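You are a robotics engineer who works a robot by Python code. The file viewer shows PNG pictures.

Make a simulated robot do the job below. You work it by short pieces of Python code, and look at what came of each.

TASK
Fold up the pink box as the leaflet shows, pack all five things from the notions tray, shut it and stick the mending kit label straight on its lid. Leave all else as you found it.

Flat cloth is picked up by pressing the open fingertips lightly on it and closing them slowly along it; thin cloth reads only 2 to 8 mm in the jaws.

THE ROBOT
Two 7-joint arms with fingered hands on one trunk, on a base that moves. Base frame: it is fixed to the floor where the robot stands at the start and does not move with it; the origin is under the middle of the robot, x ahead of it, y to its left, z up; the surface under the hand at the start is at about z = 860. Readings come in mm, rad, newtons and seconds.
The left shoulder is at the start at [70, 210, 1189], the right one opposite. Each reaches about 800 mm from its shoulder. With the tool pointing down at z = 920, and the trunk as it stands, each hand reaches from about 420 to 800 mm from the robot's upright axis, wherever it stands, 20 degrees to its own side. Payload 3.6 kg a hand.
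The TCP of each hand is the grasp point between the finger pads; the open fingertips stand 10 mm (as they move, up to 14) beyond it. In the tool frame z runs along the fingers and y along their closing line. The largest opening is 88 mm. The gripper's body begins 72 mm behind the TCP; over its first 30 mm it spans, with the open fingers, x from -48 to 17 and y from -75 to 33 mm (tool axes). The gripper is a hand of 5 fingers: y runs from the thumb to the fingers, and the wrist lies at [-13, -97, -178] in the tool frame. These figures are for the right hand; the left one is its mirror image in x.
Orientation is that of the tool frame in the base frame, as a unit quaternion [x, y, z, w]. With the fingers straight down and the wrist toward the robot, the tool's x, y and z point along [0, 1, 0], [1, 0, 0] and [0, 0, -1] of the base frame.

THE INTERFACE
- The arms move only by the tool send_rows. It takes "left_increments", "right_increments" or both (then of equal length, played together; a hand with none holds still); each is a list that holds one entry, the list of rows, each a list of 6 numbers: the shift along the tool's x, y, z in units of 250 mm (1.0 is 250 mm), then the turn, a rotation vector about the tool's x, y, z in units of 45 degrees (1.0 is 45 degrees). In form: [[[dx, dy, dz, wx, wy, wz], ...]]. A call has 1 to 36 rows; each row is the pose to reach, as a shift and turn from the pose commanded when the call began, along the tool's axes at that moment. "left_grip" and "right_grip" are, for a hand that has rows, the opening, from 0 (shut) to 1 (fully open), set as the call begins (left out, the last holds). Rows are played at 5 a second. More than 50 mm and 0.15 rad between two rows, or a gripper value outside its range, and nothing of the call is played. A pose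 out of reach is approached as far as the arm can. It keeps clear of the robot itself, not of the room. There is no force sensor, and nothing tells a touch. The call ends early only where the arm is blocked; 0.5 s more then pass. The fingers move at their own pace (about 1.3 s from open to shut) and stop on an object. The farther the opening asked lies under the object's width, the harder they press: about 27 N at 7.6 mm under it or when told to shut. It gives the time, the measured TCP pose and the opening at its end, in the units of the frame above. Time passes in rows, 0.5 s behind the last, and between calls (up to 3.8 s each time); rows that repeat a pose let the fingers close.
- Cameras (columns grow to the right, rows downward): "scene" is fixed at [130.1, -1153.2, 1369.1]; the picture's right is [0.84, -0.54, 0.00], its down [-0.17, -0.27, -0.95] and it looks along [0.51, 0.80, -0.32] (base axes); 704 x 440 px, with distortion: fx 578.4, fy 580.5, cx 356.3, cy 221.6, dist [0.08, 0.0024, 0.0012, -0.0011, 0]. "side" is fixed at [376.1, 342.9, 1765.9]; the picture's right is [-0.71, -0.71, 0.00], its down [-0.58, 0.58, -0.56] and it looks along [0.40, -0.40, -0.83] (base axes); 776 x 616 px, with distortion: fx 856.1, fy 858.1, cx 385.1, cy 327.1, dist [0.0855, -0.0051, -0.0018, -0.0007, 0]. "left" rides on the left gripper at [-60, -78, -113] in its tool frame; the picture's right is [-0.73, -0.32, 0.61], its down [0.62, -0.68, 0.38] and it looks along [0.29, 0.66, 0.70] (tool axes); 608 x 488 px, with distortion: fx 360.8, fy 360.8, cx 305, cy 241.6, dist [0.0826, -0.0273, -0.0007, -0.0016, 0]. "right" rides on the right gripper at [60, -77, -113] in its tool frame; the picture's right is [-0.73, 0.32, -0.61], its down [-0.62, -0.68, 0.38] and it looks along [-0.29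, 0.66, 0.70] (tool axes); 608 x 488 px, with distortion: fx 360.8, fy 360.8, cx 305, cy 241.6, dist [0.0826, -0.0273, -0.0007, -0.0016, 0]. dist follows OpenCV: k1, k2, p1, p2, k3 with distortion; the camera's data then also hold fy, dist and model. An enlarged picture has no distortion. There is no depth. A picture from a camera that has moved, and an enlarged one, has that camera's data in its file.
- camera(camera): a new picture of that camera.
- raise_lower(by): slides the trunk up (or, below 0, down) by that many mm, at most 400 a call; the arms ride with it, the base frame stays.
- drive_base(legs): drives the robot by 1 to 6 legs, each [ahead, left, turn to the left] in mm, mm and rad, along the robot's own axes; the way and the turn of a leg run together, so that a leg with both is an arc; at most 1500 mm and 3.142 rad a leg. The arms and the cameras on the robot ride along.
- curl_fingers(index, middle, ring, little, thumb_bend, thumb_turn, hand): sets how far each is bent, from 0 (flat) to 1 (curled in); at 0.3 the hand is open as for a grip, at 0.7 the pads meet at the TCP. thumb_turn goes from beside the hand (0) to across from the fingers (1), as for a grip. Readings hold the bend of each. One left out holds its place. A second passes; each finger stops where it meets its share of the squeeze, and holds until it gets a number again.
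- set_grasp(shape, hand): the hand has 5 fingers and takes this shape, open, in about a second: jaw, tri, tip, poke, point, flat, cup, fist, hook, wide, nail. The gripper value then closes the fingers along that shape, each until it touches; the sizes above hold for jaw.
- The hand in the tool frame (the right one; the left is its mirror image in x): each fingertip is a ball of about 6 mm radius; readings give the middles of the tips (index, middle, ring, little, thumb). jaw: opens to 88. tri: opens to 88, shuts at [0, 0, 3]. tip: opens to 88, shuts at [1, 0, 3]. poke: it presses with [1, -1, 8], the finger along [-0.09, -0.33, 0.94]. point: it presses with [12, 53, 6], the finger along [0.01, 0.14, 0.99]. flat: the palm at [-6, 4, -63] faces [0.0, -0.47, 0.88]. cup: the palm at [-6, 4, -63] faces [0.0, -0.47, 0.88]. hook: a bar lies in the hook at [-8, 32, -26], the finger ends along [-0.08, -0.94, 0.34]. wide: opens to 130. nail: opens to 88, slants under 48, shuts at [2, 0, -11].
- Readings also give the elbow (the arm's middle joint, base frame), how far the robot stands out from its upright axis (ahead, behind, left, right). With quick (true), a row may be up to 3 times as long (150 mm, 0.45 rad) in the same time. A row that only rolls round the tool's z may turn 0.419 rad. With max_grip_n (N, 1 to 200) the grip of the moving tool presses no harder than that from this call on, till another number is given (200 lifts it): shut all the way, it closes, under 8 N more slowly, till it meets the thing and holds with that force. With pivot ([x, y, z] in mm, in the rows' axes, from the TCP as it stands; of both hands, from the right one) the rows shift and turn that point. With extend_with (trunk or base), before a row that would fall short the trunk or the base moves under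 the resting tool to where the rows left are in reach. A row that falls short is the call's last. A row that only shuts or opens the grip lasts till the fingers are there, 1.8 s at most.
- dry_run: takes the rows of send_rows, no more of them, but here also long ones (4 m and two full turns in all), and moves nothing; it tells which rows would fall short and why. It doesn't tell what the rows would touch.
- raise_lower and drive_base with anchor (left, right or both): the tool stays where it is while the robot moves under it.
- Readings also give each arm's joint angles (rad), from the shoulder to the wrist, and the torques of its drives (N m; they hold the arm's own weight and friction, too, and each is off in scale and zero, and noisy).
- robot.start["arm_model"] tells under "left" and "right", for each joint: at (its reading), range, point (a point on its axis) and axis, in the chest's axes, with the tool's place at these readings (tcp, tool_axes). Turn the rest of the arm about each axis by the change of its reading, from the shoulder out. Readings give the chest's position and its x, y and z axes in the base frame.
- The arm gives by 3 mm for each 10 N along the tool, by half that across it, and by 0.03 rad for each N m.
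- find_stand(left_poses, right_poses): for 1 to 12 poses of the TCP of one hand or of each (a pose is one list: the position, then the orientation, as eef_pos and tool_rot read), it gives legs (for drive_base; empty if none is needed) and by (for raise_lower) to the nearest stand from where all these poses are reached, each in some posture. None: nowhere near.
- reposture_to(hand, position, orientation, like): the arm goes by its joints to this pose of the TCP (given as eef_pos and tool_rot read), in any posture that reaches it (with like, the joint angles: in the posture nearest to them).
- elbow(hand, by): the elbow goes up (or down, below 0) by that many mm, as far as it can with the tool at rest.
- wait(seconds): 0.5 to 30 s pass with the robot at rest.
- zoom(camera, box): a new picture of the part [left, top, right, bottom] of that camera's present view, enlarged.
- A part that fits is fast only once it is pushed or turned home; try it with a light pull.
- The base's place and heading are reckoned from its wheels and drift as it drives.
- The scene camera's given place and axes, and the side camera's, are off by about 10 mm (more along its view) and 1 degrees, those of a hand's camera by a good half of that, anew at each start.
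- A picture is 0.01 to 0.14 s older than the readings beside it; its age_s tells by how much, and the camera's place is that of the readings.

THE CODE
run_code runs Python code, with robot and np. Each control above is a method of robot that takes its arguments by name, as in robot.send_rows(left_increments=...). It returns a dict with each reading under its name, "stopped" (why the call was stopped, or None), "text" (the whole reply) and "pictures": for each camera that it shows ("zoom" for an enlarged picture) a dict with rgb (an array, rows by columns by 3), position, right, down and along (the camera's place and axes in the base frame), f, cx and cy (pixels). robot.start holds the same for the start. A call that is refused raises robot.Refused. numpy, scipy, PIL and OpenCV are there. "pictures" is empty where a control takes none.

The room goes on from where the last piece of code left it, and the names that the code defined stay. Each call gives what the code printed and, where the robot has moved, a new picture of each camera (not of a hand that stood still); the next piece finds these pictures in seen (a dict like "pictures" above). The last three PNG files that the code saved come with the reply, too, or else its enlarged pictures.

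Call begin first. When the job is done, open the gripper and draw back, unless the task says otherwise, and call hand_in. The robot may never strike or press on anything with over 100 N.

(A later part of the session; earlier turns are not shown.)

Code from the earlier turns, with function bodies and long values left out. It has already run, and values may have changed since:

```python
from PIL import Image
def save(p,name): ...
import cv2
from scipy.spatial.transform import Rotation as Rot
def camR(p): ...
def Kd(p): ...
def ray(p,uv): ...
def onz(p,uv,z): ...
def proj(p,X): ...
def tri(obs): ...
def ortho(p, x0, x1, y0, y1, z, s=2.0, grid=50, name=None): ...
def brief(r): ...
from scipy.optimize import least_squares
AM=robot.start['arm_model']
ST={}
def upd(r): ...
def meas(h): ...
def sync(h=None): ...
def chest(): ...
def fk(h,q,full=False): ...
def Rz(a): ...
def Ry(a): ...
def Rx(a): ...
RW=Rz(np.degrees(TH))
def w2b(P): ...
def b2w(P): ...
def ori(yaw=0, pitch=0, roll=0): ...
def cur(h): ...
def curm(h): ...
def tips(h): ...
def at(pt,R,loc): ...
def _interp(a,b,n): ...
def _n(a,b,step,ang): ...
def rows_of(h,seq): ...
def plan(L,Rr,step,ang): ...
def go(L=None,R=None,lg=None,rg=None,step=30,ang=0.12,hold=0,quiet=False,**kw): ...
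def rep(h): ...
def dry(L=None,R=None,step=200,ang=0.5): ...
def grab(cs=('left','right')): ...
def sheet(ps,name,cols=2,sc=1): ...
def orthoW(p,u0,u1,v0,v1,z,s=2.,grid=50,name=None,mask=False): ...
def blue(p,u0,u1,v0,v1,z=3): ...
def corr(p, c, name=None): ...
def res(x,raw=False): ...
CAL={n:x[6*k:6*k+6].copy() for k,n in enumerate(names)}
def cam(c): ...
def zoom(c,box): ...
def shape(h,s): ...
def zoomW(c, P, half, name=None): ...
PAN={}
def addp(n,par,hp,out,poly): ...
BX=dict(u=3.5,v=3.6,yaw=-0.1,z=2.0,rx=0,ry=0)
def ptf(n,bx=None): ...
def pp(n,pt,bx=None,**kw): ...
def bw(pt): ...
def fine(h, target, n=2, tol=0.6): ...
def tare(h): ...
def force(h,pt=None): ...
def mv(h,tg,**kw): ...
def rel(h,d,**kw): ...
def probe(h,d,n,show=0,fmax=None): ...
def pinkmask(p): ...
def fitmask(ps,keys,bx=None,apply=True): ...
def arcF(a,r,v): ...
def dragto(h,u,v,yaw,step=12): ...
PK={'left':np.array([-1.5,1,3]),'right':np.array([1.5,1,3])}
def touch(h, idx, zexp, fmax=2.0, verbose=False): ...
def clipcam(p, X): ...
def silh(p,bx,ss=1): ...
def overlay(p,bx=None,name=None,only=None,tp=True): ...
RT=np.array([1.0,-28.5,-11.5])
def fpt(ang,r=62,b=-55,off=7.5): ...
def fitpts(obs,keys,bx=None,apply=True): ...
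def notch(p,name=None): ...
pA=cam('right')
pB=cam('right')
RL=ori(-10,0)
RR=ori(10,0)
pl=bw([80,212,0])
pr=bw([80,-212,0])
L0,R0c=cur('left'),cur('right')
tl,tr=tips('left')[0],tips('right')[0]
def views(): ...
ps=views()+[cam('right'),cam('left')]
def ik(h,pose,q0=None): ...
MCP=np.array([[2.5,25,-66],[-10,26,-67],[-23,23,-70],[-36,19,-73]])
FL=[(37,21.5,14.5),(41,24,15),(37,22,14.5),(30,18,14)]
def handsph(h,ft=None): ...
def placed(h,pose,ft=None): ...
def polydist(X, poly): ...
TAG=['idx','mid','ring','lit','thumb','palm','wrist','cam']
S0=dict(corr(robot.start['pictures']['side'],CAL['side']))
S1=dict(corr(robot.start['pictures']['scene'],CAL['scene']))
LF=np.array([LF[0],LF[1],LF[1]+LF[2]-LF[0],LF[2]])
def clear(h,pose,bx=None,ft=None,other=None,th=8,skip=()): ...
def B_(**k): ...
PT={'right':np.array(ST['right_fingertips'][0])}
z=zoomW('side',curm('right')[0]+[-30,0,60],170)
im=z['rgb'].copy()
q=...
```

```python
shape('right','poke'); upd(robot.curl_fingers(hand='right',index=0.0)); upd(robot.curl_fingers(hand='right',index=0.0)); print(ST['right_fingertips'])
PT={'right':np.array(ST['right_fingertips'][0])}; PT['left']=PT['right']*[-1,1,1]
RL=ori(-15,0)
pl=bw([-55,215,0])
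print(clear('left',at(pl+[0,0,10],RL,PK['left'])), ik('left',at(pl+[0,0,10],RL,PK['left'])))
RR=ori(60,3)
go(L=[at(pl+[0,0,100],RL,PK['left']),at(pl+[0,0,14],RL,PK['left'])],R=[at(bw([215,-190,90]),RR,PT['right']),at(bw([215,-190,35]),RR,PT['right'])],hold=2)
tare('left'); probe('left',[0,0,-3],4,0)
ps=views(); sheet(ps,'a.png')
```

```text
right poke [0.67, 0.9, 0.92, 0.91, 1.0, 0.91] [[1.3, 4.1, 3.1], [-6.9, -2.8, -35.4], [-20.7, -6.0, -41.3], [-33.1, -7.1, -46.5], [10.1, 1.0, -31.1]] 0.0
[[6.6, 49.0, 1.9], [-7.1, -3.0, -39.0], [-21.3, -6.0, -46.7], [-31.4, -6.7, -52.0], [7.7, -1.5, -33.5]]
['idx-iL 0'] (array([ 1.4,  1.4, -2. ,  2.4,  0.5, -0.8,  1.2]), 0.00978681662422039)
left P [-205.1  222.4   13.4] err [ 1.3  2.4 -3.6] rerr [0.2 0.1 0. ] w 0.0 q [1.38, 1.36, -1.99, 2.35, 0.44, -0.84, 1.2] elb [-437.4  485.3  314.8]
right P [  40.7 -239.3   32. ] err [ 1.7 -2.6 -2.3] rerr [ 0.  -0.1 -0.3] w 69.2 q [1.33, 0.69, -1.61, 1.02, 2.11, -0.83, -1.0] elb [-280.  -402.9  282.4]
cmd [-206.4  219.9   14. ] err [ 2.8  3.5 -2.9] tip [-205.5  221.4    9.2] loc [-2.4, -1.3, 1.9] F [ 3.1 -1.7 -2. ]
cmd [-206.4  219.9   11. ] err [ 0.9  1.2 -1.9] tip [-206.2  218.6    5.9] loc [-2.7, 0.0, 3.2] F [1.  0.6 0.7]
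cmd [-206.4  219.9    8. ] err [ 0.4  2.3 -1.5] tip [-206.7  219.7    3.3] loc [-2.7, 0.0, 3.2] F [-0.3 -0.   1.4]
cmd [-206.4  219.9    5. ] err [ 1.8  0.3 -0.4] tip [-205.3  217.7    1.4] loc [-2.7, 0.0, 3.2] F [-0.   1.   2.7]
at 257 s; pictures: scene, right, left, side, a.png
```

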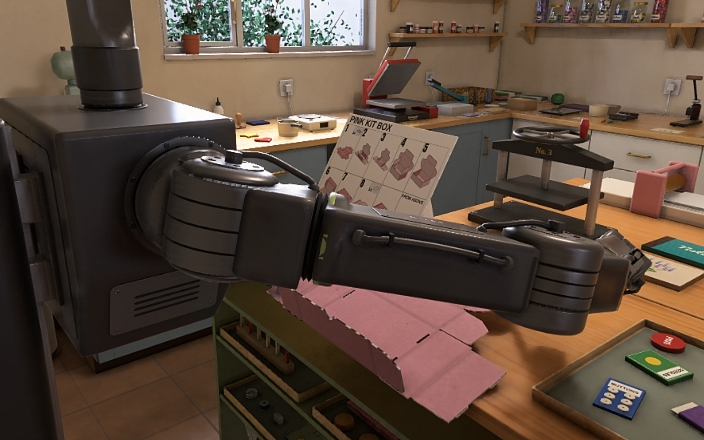

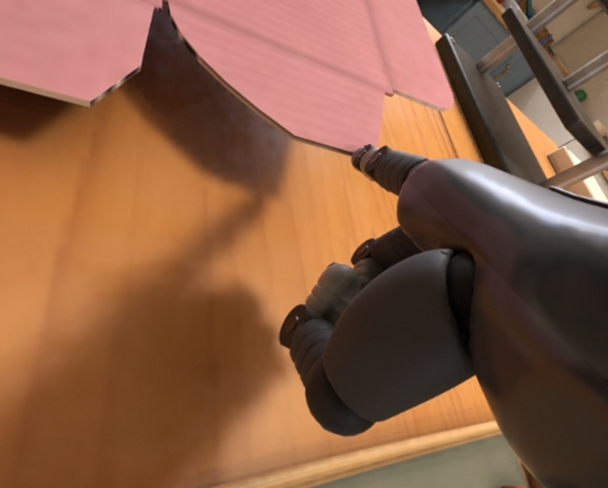

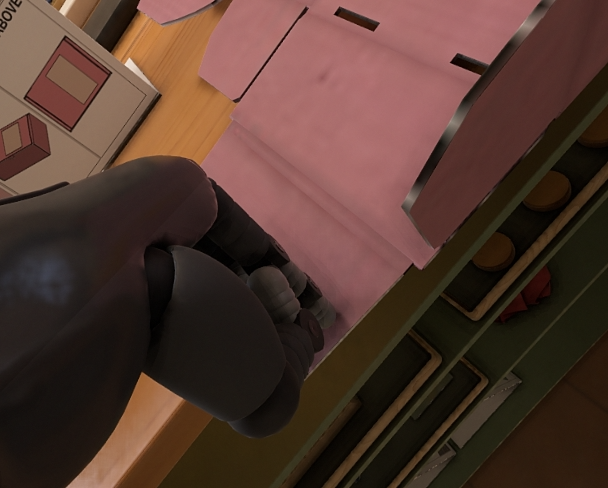

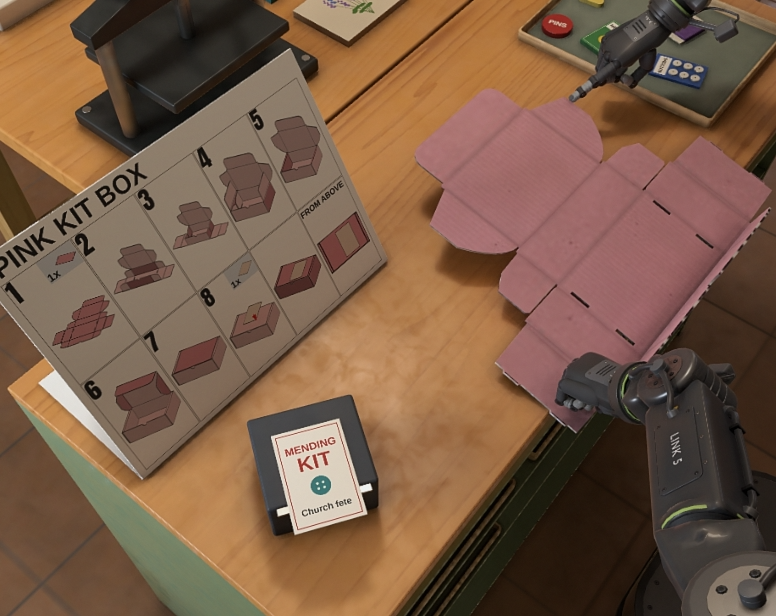

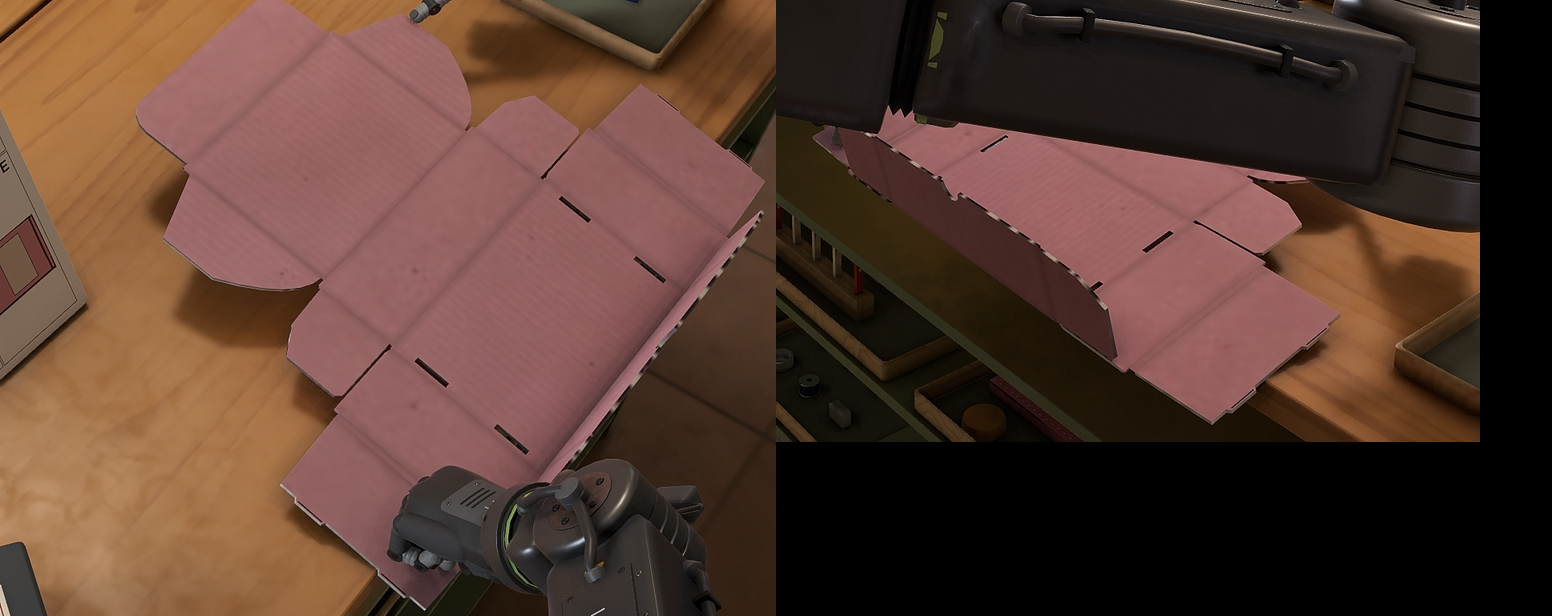

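```python
print(ST['right_fingertips'])
PT['right']=np.array(ST['right_fingertips'][0]); PT['left']=PT['right']*[-1,1,1]
BXflat=dict(BX)
ps=[cam('side'),ps[1],cam('right')]
o=fitmask(ps,['u','v','yaw','z','ry','B','lid'],B_(ry=-13,z=6,B=-4,lid=-2),apply=False)
bt=B_(**o); print(pp('dR',[225,-157,0],bt),pp('dR',[225,-110,0],bt),tips('right')[0])
for b,z in [(-175,12),(-140,12),(-120,12)]:
    print(clear('right',at(np.r_[pp('dR',[228,b,0],bt)[:2],z],RR,PT['right']),bt))
sheet([overlay(p,bt) for p in ps],'a.png')
```

```text
[[10.6, 81.9, -22.4], [-7.1, -3.0, -39.0], [-21.3, -6.0, -46.7], [-31.4, -6.7, -52.0], [7.7, -1.5, -33.5]]
{'u': -154.7, 'v': 2.5, 'yaw': -1.0, 'z': 6.5, 'ry': -13.3, 'B': -2.7, 'lid': 1.7} cost 40562 -> 33249
[  62.5 -158.3   53.6] [  63.3 -111.3   53.6] [  71.8 -164.2   59. ]
['idx-table 6', 'mid-table 4', 'thumb-tray 0']
['idx-dR 8', 'idx-table 6', 'mid-table 4']
['idx-dR -3', 'idx-table 6', 'mid-table 4']
at 257 s; pictures: a.png
```

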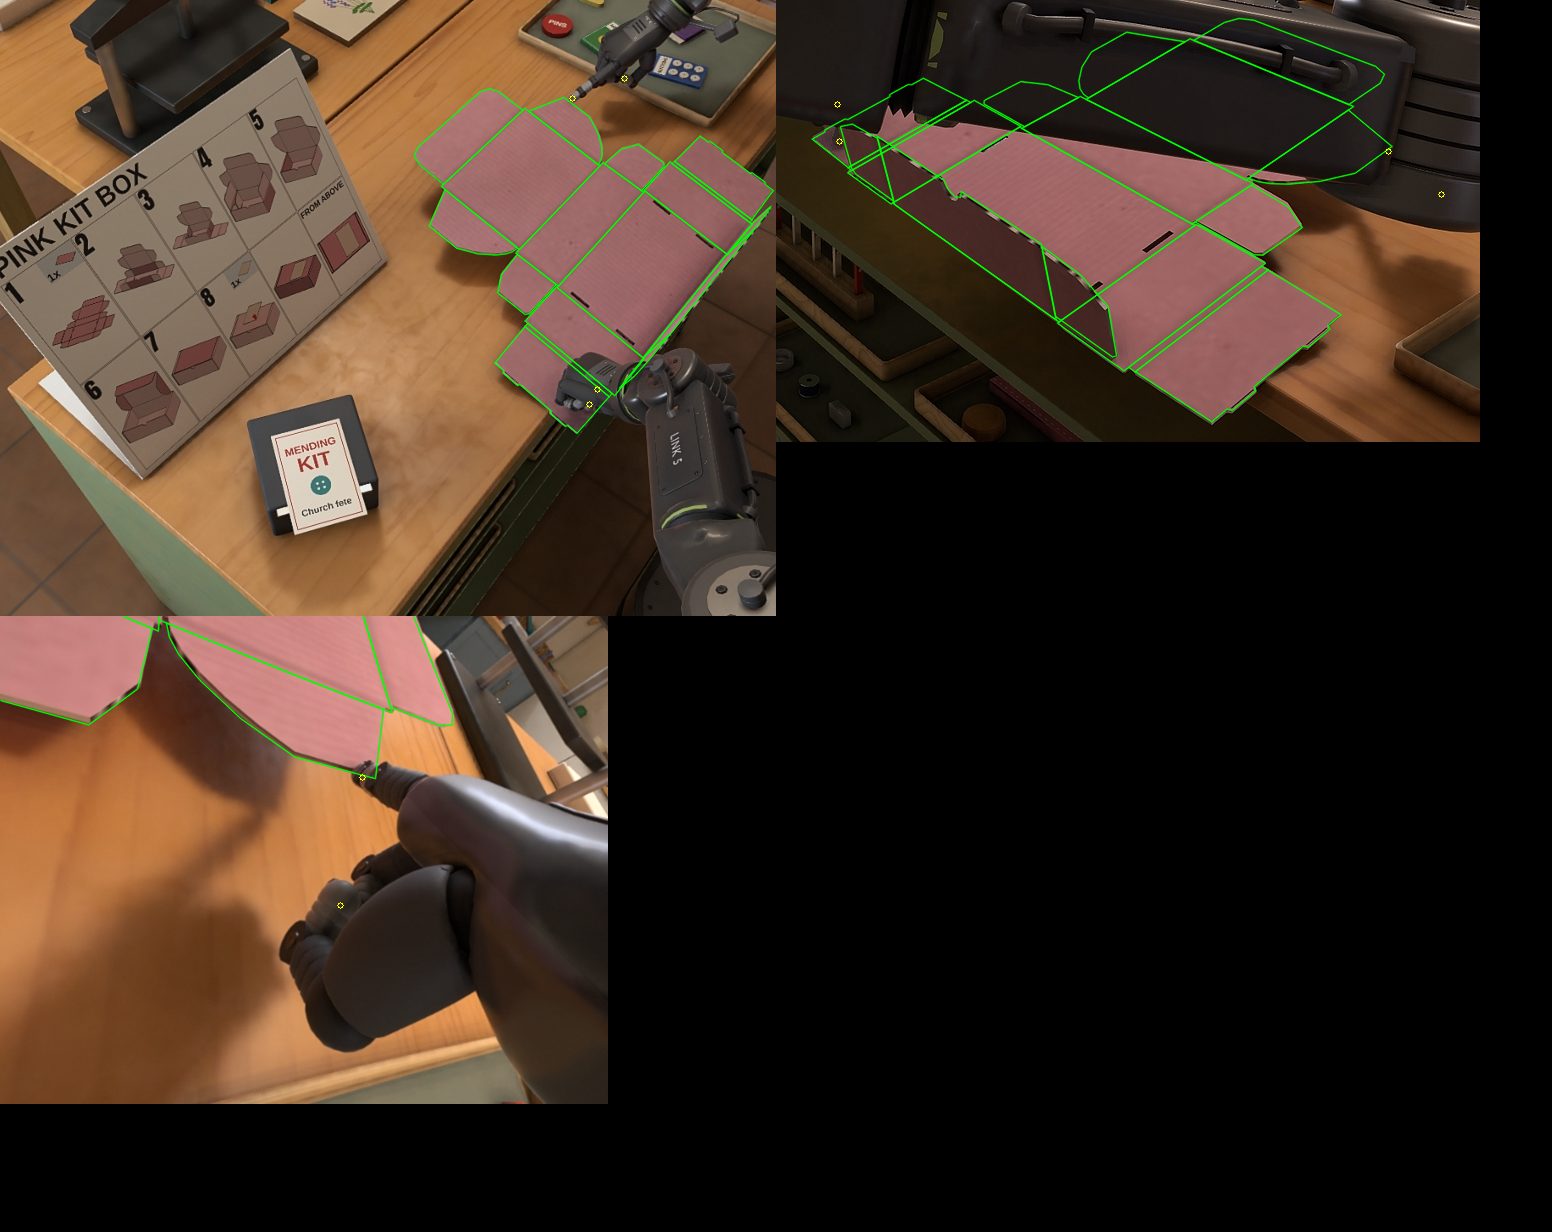

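```python
RR=ori(62,8); PR=PT['right']
wp=[at([68,-178,58],ori(60,3),PR),at([66,-172,34],ori(60,5),PR),at([68,-150,26],RR,PR),at([70,-128,23],RR,PR)]
for w in wp: print(clear('right',w,bt))
go(R=wp,step=12,hold=1)
rel('left',[0,0,14],step=4,quiet=True); 
go(L=[(cur('left')[0]+[0,0,100],cur('left')[1]),(bw([0,90,125]),ori(-60,0))])
shape('left','jaw')
ps=[cam('side'),views()[1],cam('right'),cam('left')]
o=fitmask(ps,['u','v','yaw','B','lid','dR'],B_(B=8,lid=4,dR=3))
sheet([overlay(p) for p in ps],'a.png')
```

```text
[]
[]
['idx-dR 6']
['idx-dR -4']
right P [  45.5 -203.1   -9.5] err [ 2.7 -1.3  1.1] rerr [-0.3 -0.1 -0. ] w 69.1 q [1.19, 0.58, -1.5, 0.89, 2.15, -0.79, -1.17] elb [-274.9 -372.8  243.7]
left P [-152.9   93.   122. ] err [-0.1  0.7 -3. ] rerr [ 0.  -0.1 -0.2] w 0.0 q [1.68, 1.0, -1.83, 2.15, 1.43, -0.75, 0.15] elb [-334.7  430.8  349. ]
left jaw [0.31, 0.33, 0.38, 0.41, 0.34, 0.97] [[-4.6, 47.7, 3.0], [10.4, 46.5, 3.2], [22.8, 41.5, 2.8], [37.0, 40.0, -11.8], [0.5, -47.2, 2.4]] 80.6
{'u': -167.3, 'v': 1.0, 'yaw': -0.9, 'B': 11.7, 'lid': 6.0, 'dR': -2.6} cost 86124 -> 59830
at 265 s; pictures: scene, right, left, side, a.png
```

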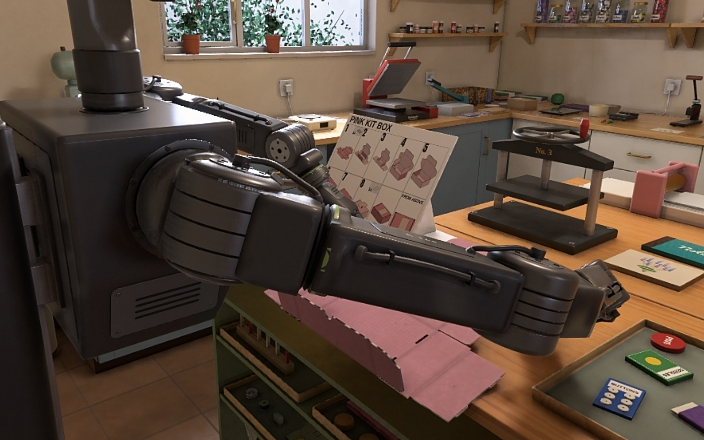

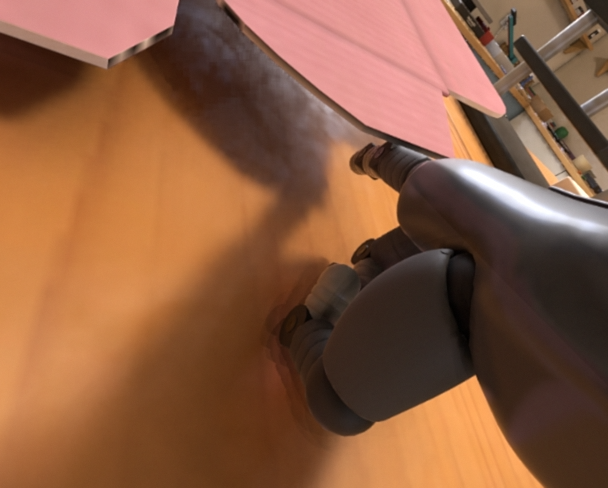

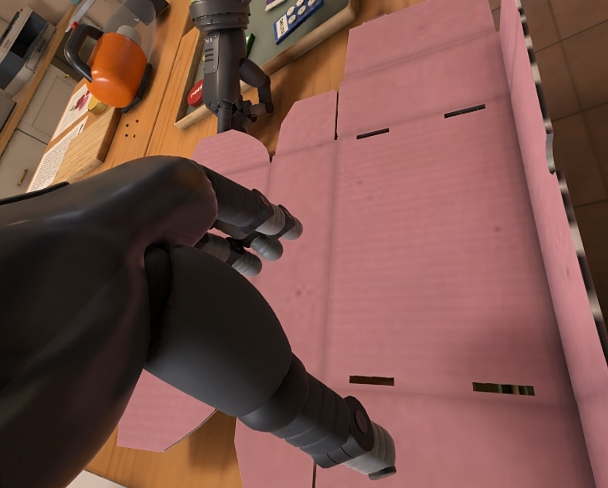

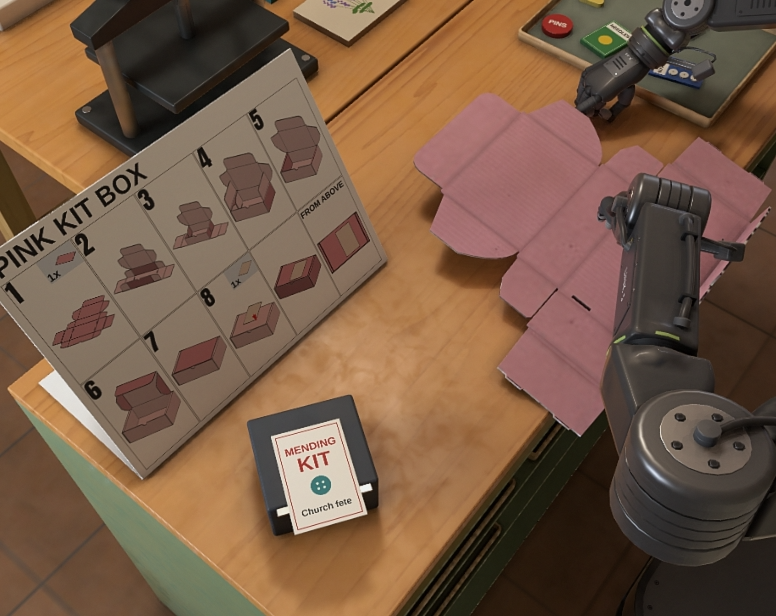

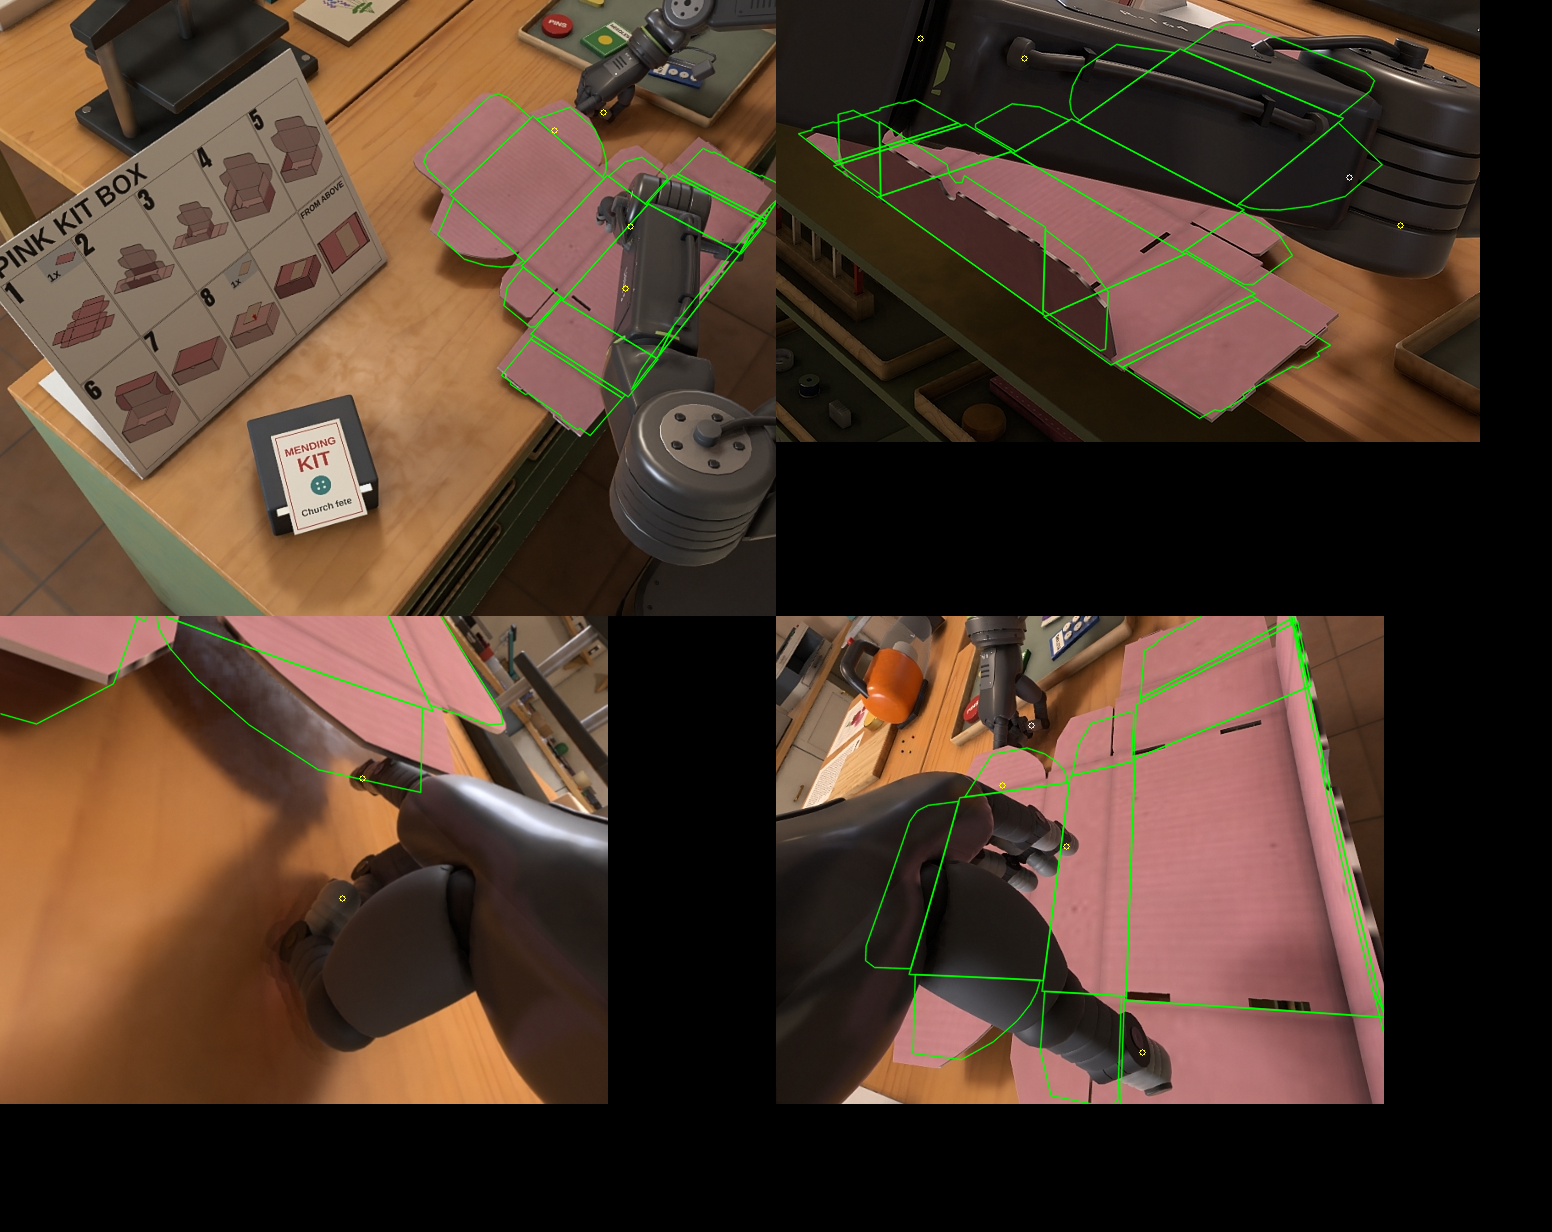

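```python
BX.update(BXflat)
o=fitmask(ps,['u','v','yaw','z','ry','rx','B','lid'],bt,apply=False)
BX.update(u=o['u']+0.5,v=o['v'],yaw=o['yaw'])
RL=ori(-78,0); c=bw([14,15,0])
print(clear('left',(c+[0,0,30],RL),B_(**o)))
go(L=[(c+[0,0,110],RL),(c+[0,0,34],RL)],hold=1); tare('left')
probe('left',[0,0,-5],4,0); probe('left',[0,0,-4],4,0,fmax=19); print(tips('left'))
ps=[cam('side'),views()[1],cam('right'),cam('left')]
o=fitmask(ps,['u','v','yaw','B','lid','dR'],B_(B=12,lid=5,dR=5))
sheet([overlay(p) for p in ps],'a.png')
```

```text
{'u': -158.7, 'v': 3.2, 'yaw': -0.2, 'z': 6.9, 'ry': -13.0, 'rx': 0.7, 'B': -5.3, 'lid': 4.6} cost 53837 -> 46156
['idx-base 8', 'mid-base 4', 'ring-base 2']
left P [-145.2   17.    35.8] err [-1.1 -1.1  1.8] rerr [ 0.1  0.1 -0.1] w 82.1 q [1.47, 0.7, -1.85, 1.88, 1.52, -0.63, -0.23] elb [-273.8  367.2  306.5]
cmd [-144.1   18.2   29. ] err [-1.3 -0.2 -0.3] tip [-140.   -30.2   26.5] loc [-4.6, 48.3, 2.0] F [0.2 0.4 0.2]
cmd [-144.1   18.2   24. ] err [-1.7 -1.1 -0.7] tip [-140.4  -31.2   21.2] loc [-4.6, 48.3, 2.0] F [0.5 0.1 0.1]
cmd [-144.1   18.2   19. ] err [-1.8 -0.4  0.9] tip [-140.4  -30.5   17.9] loc [-4.6, 48.3, 2.0] F [ 1.3 -0.8  1.4]
cmd [-144.1   18.2   14. ] err [-0.9 -1.   1.4] tip [-139.6  -31.1   13.5] loc [-4.6, 48.3, 2.0] F [ 1.3 -0.8  2. ]
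cmd [-144.1   18.2   10. ] err [ 1.3 -1.1  1.7] tip [-137.4  -31.1   10.3] loc [-4.6, 48.3, 2.0] F [0.5 0.2 7.2]
cmd [-144.1   18.2    6. ] err [ 0.4 -0.2  4.5] tip [-138.4  -30.3    9.7] loc [-4.6, 48.3, 2.0] F [-0.6  1.8 15.1]
cmd [-144.1   18.2    2. ] err [-0.1 -0.4  8. ] tip [-138.9  -30.5    9.5] loc [-4.6, 48.3, 2.0] F [-0.   5.  23.4]
[[-138.9  -30.5    9.5]
 [-124.4  -30.     8.5]
 [-111.5  -27.1   11.8]
 [-100.2  -21.4   27.6]
 [-154.9   68.     7. ]]
{'u': -160.8, 'v': 3.0, 'yaw': 1.2, 'B': 8.1, 'lid': 4.9, 'dR': 7.5} cost 48800 -> 40968
at 276 s; pictures: scene, left, side, a.png
```

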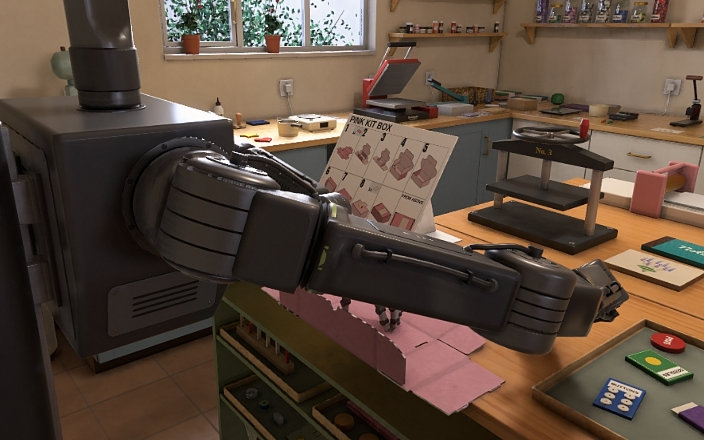

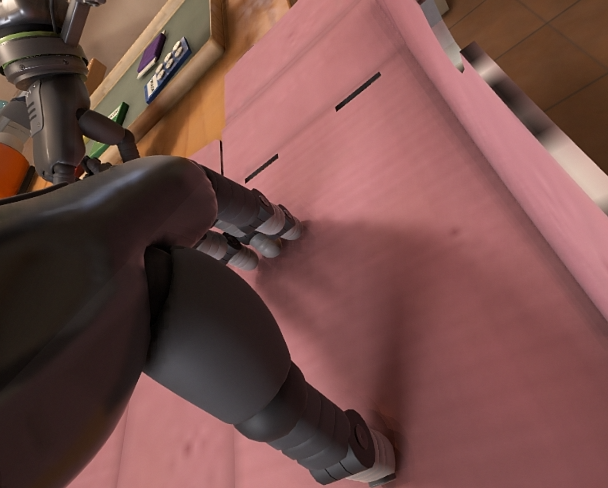

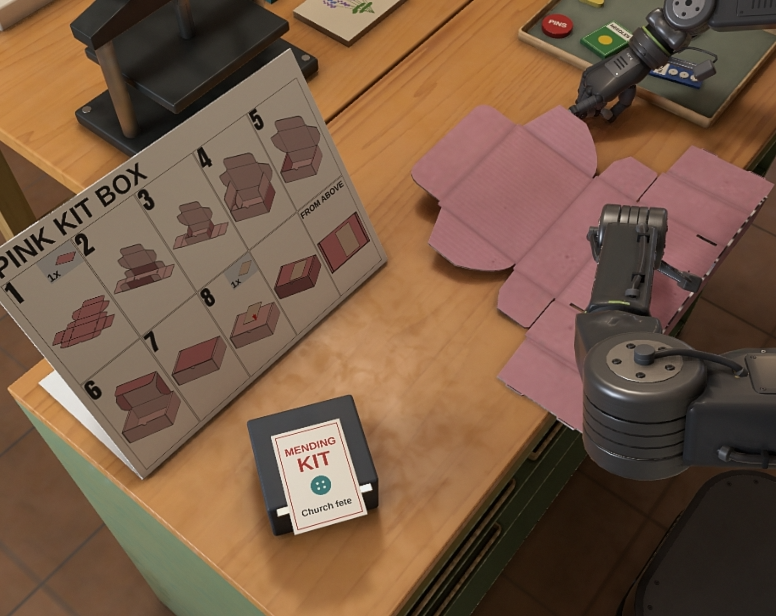

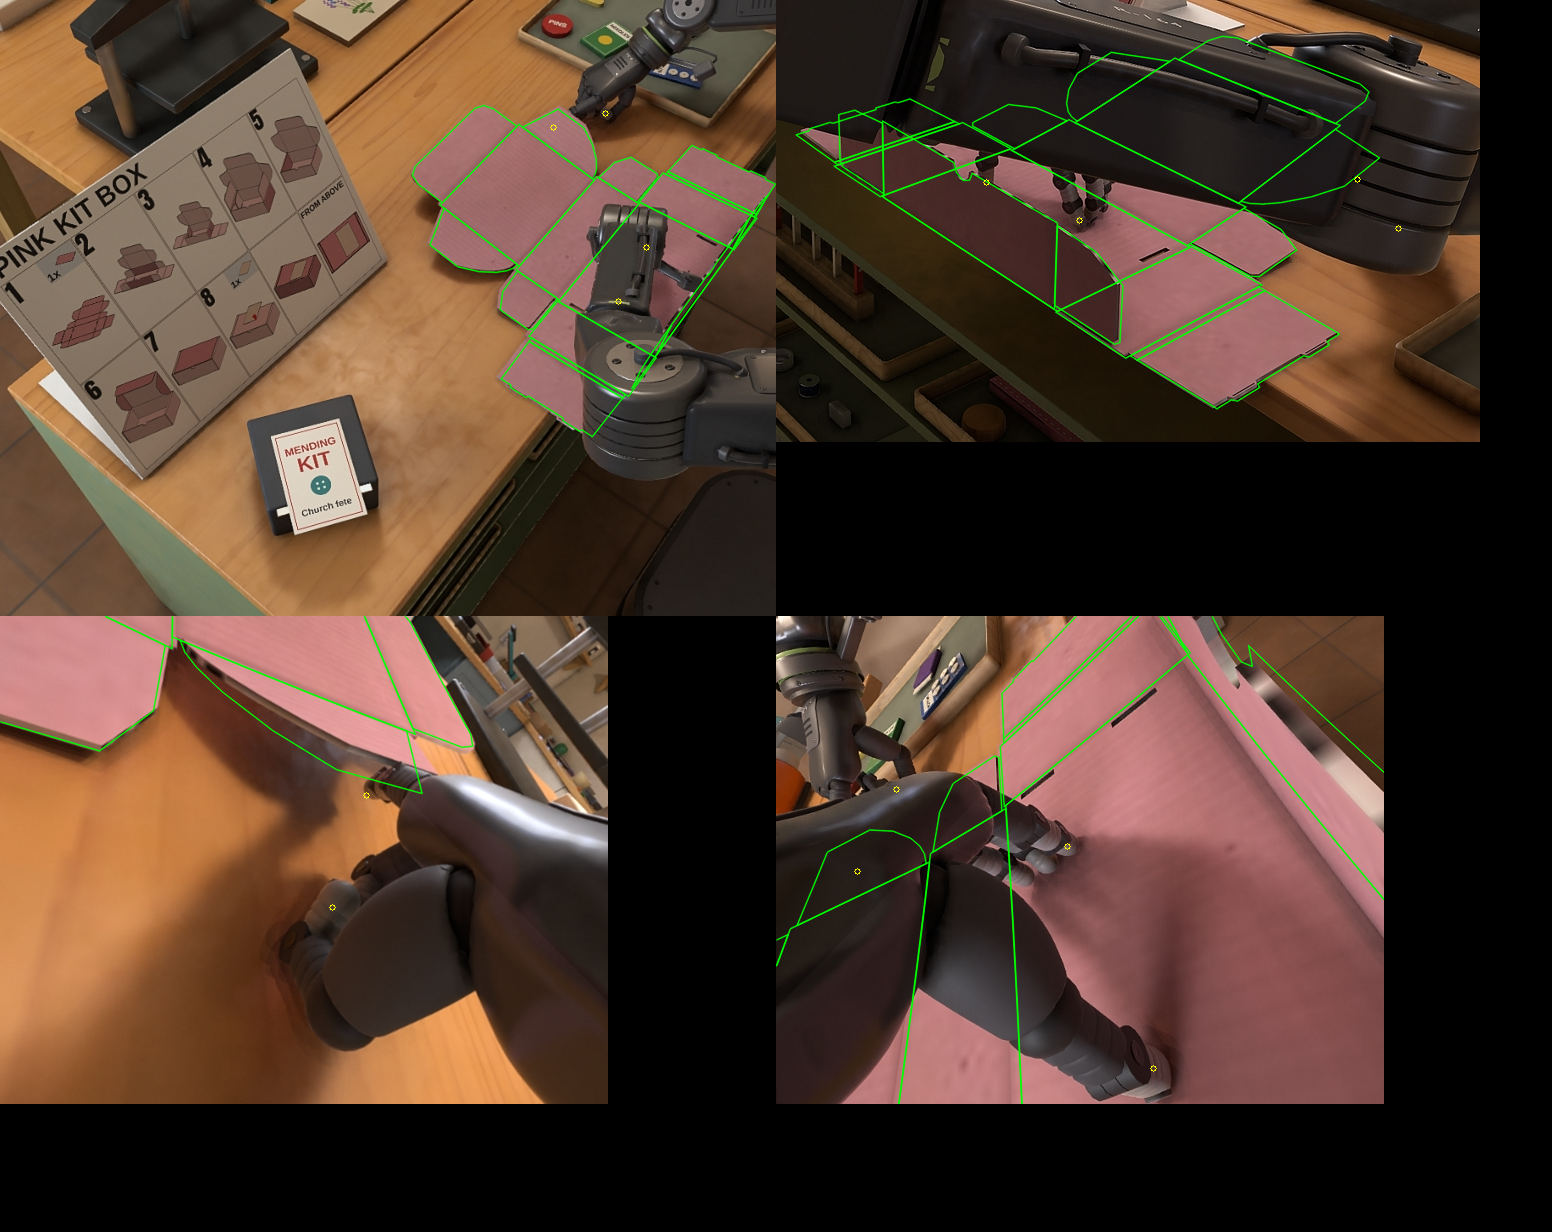

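```python
print(ST['right_fingertips'][0],tips('right')[0])
def lidpt(B,l,a=222,b=-80,off=-7): return pp('lid',[a,b,off],B=B,lid=l)
oth=placed('left',curm('left'))
wp=[at(lidpt(9,4,b=-105),ori(65,12),PR),at(lidpt(11,5,b=-85),ori(66,17),PR),at(lidpt(16,8),ori(68,24),PR),at(lidpt(24,13),ori(70,30),PR),at(lidpt(33,18),ori(74,30),PR)]
q=None
for w,(B,l) in zip(wp,[(9,4),(11,5),(16,8),(24,13),(33,18)]):
    q,e=ik('right',w,q);print(round(e,1),q,clear('right',w,B_(B=B,lid=l,dR=25),other=oth))
tare('right');go(R=wp,step=12,hold=1); print(force('right',tips('right')[0]),ST['right_fingertips'][0])
ps=[cam('side'),views()[1],cam('right'),cam('left')]
o=fitmask(ps,['u','v','yaw','B','lid','dR'],B_(B=30,lid=17,dR=22))
sheet([overlay(p) for p in ps],'a.png')
```

```text
[1.6, 80.6, -20.7] [  78.2 -134.7   20. ]
0.0 [ 1.2  0.5 -1.5  0.9  2.2 -0.8 -1.3] ['idx-dR -5', 'mid-table 5', 'thumb-table 4']
0.0 [ 1.1  0.5 -1.4  0.9  2.3 -0.8 -1.4] ['idx-lid -5', 'idx-dR -9', 'mid-dR -4', 'ring-dR 3', 'palm-dR -7', 'mid-table 5', 'thumb-table 1']
0.0 [ 1.1  0.5 -1.3  0.8  2.4 -0.8 -1.5] ['idx-lid -5', 'idx-dR -8', 'mid-dR 2', 'palm-dR -7', 'thumb-table 5']
0.0 [ 1.   0.5 -1.2  0.9  2.4 -0.9 -1.6] ['idx-lid -2', 'idx-dR -4', 'palm-dR -1']
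0.0 [ 1.   0.6 -1.2  1.   2.4 -0.9 -1.5] ['idx-lid -0', 'idx-dR -2', 'palm-dR 1']
right P [  21.8 -134.8   40.9] err [ 1.7 -1.4  1.4] rerr [-0.3  0.1 -0.2] w 71.8 q [1.05, 0.59, -1.23, 0.99, 2.41, -0.9, -1.52] elb [-286.  -376.7  216.8]
[ 3.7 -0.1  0.3] [13.5, 84.5, -26.5]
{'u': -160.9, 'v': 1.9, 'yaw': 1.0, 'B': 37.5, 'lid': 16.4, 'dR': 16.3} cost 71438 -> 53340
at 281 s; pictures: scene, right, side, a.png
```

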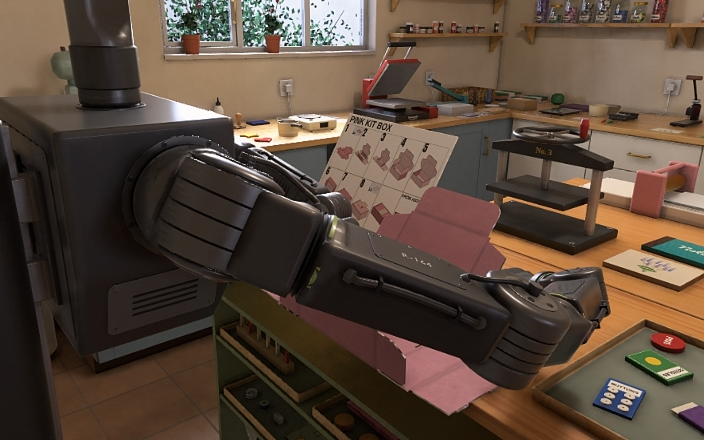

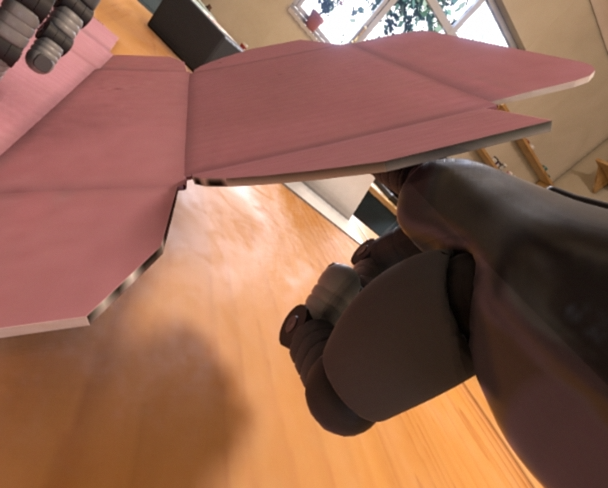

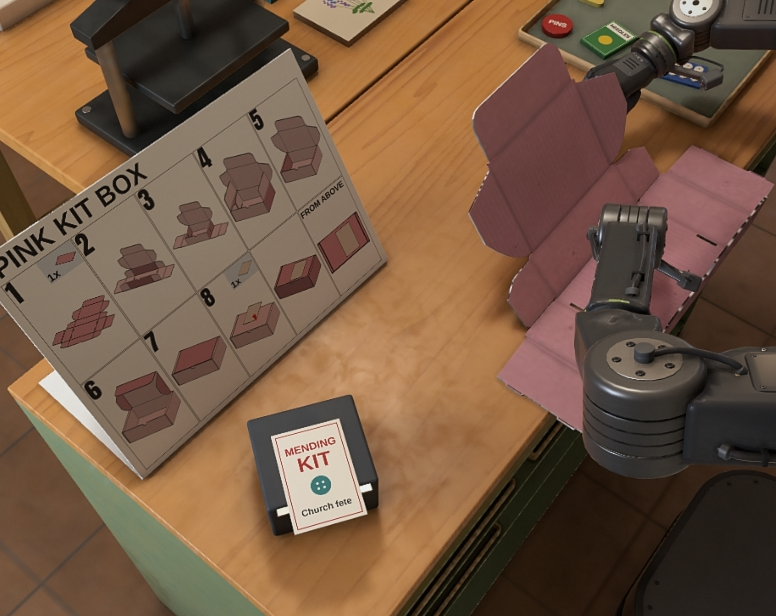

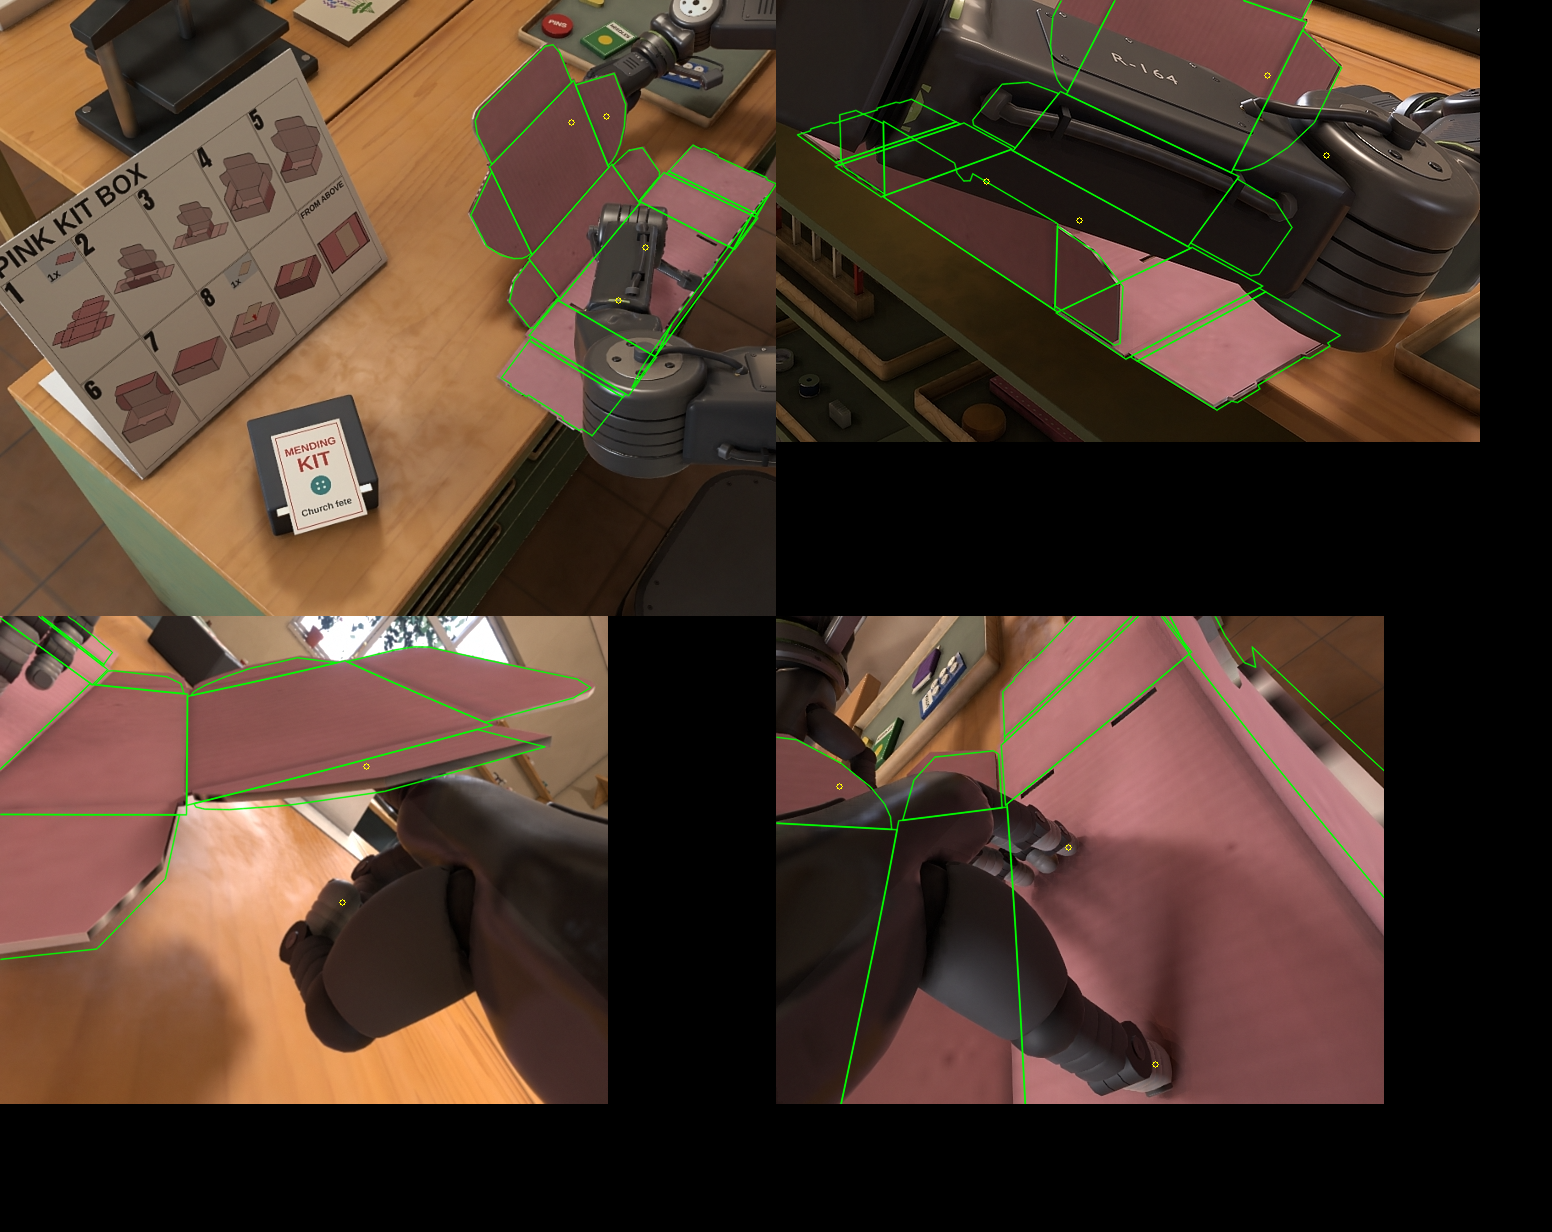

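```python
pl=[(47,15,210,78),(58,14,200,83),(68,13,192,88),(79,13,188,90)]
wp=[at(lidpt(B,l,a=a),ori(yw,30),PR) for B,l,a,yw in pl]
q=None
for w,(B,l,a,yw) in zip(wp,pl):
    q,e=ik('right',w,q);print(round(e,1),q,clear('right',w,B_(B=B,lid=l,dR=15),other=oth),clear('left',curm('left'),B_(B=B+3,lid=l+3),th=15,skip=('base',)))
go(R=wp,step=14,hold=1); print(force('right',tips('right')[0]),ST['right_fingertips'][0])
def views(): return [cam('side'),zoom('scene',[250,130,704,414])]
ps=views()+[cam('right')]
o=fitmask(ps,['u','v','yaw','B','lid','dR'],B_(B=79,lid=13,dR=10))
sheet([overlay(p) for p in ps],'a.png')
```

```text
0.0 [ 1.   0.7 -1.2  1.1  2.4 -0.9 -1.5] ['idx-lid -7', 'idx-dR -9', 'palm-dR -4'] ['idx-table 4', 'mid-table 3', 'ring-table 6', 'thumb-table 1']
0.0 [ 1.   0.7 -1.2  1.2  2.4 -1.  -1.5] ['idx-lid -7', 'idx-dR -6', 'palm-dR 3'] ['lit-B 13', 'idx-table 4', 'mid-table 3', 'ring-table 6', 'thumb-table 1']
0.0 [ 1.   0.7 -1.2  1.2  2.4 -1.1 -1.6] ['idx-lid -4', 'idx-dR -2'] ['ring-B 15', 'lit-B 9', 'idx-table 4', 'mid-table 3', 'ring-table 6', 'thumb-table 1']
0.0 [ 1.   0.7 -1.2  1.3  2.4 -1.1 -1.5] ['idx-lid -3', 'idx-dR -1'] ['ring-B 14', 'lit-B 5', 'lit-lid 13', 'palm-lid 14', 'wrist-lid 9', 'wrist-tuck 13', 'wrist-dL 5', 'idx-table 4', 'mid-table 3', 'ring-table 6', 'thumb-table 1']
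right P [ -59.7 -135.1   59. ] err [ 1.1  1.2 -0.1] rerr [-0.   0.3 -0.3] w 68.7 q [1.03, 0.74, -1.25, 1.26, 2.42, -1.06, -1.54] elb [-312.2 -416.6  224.2]
[3.9 1.5 2.6] [4.7, 81.7, -22.0]
{'u': -158.6, 'v': 3.1, 'yaw': 0.9, 'B': 74.2, 'lid': 15.2, 'dR': 12.2} cost 53210 -> 42553
at 286 s; pictures: scene, right, side, a.png
```

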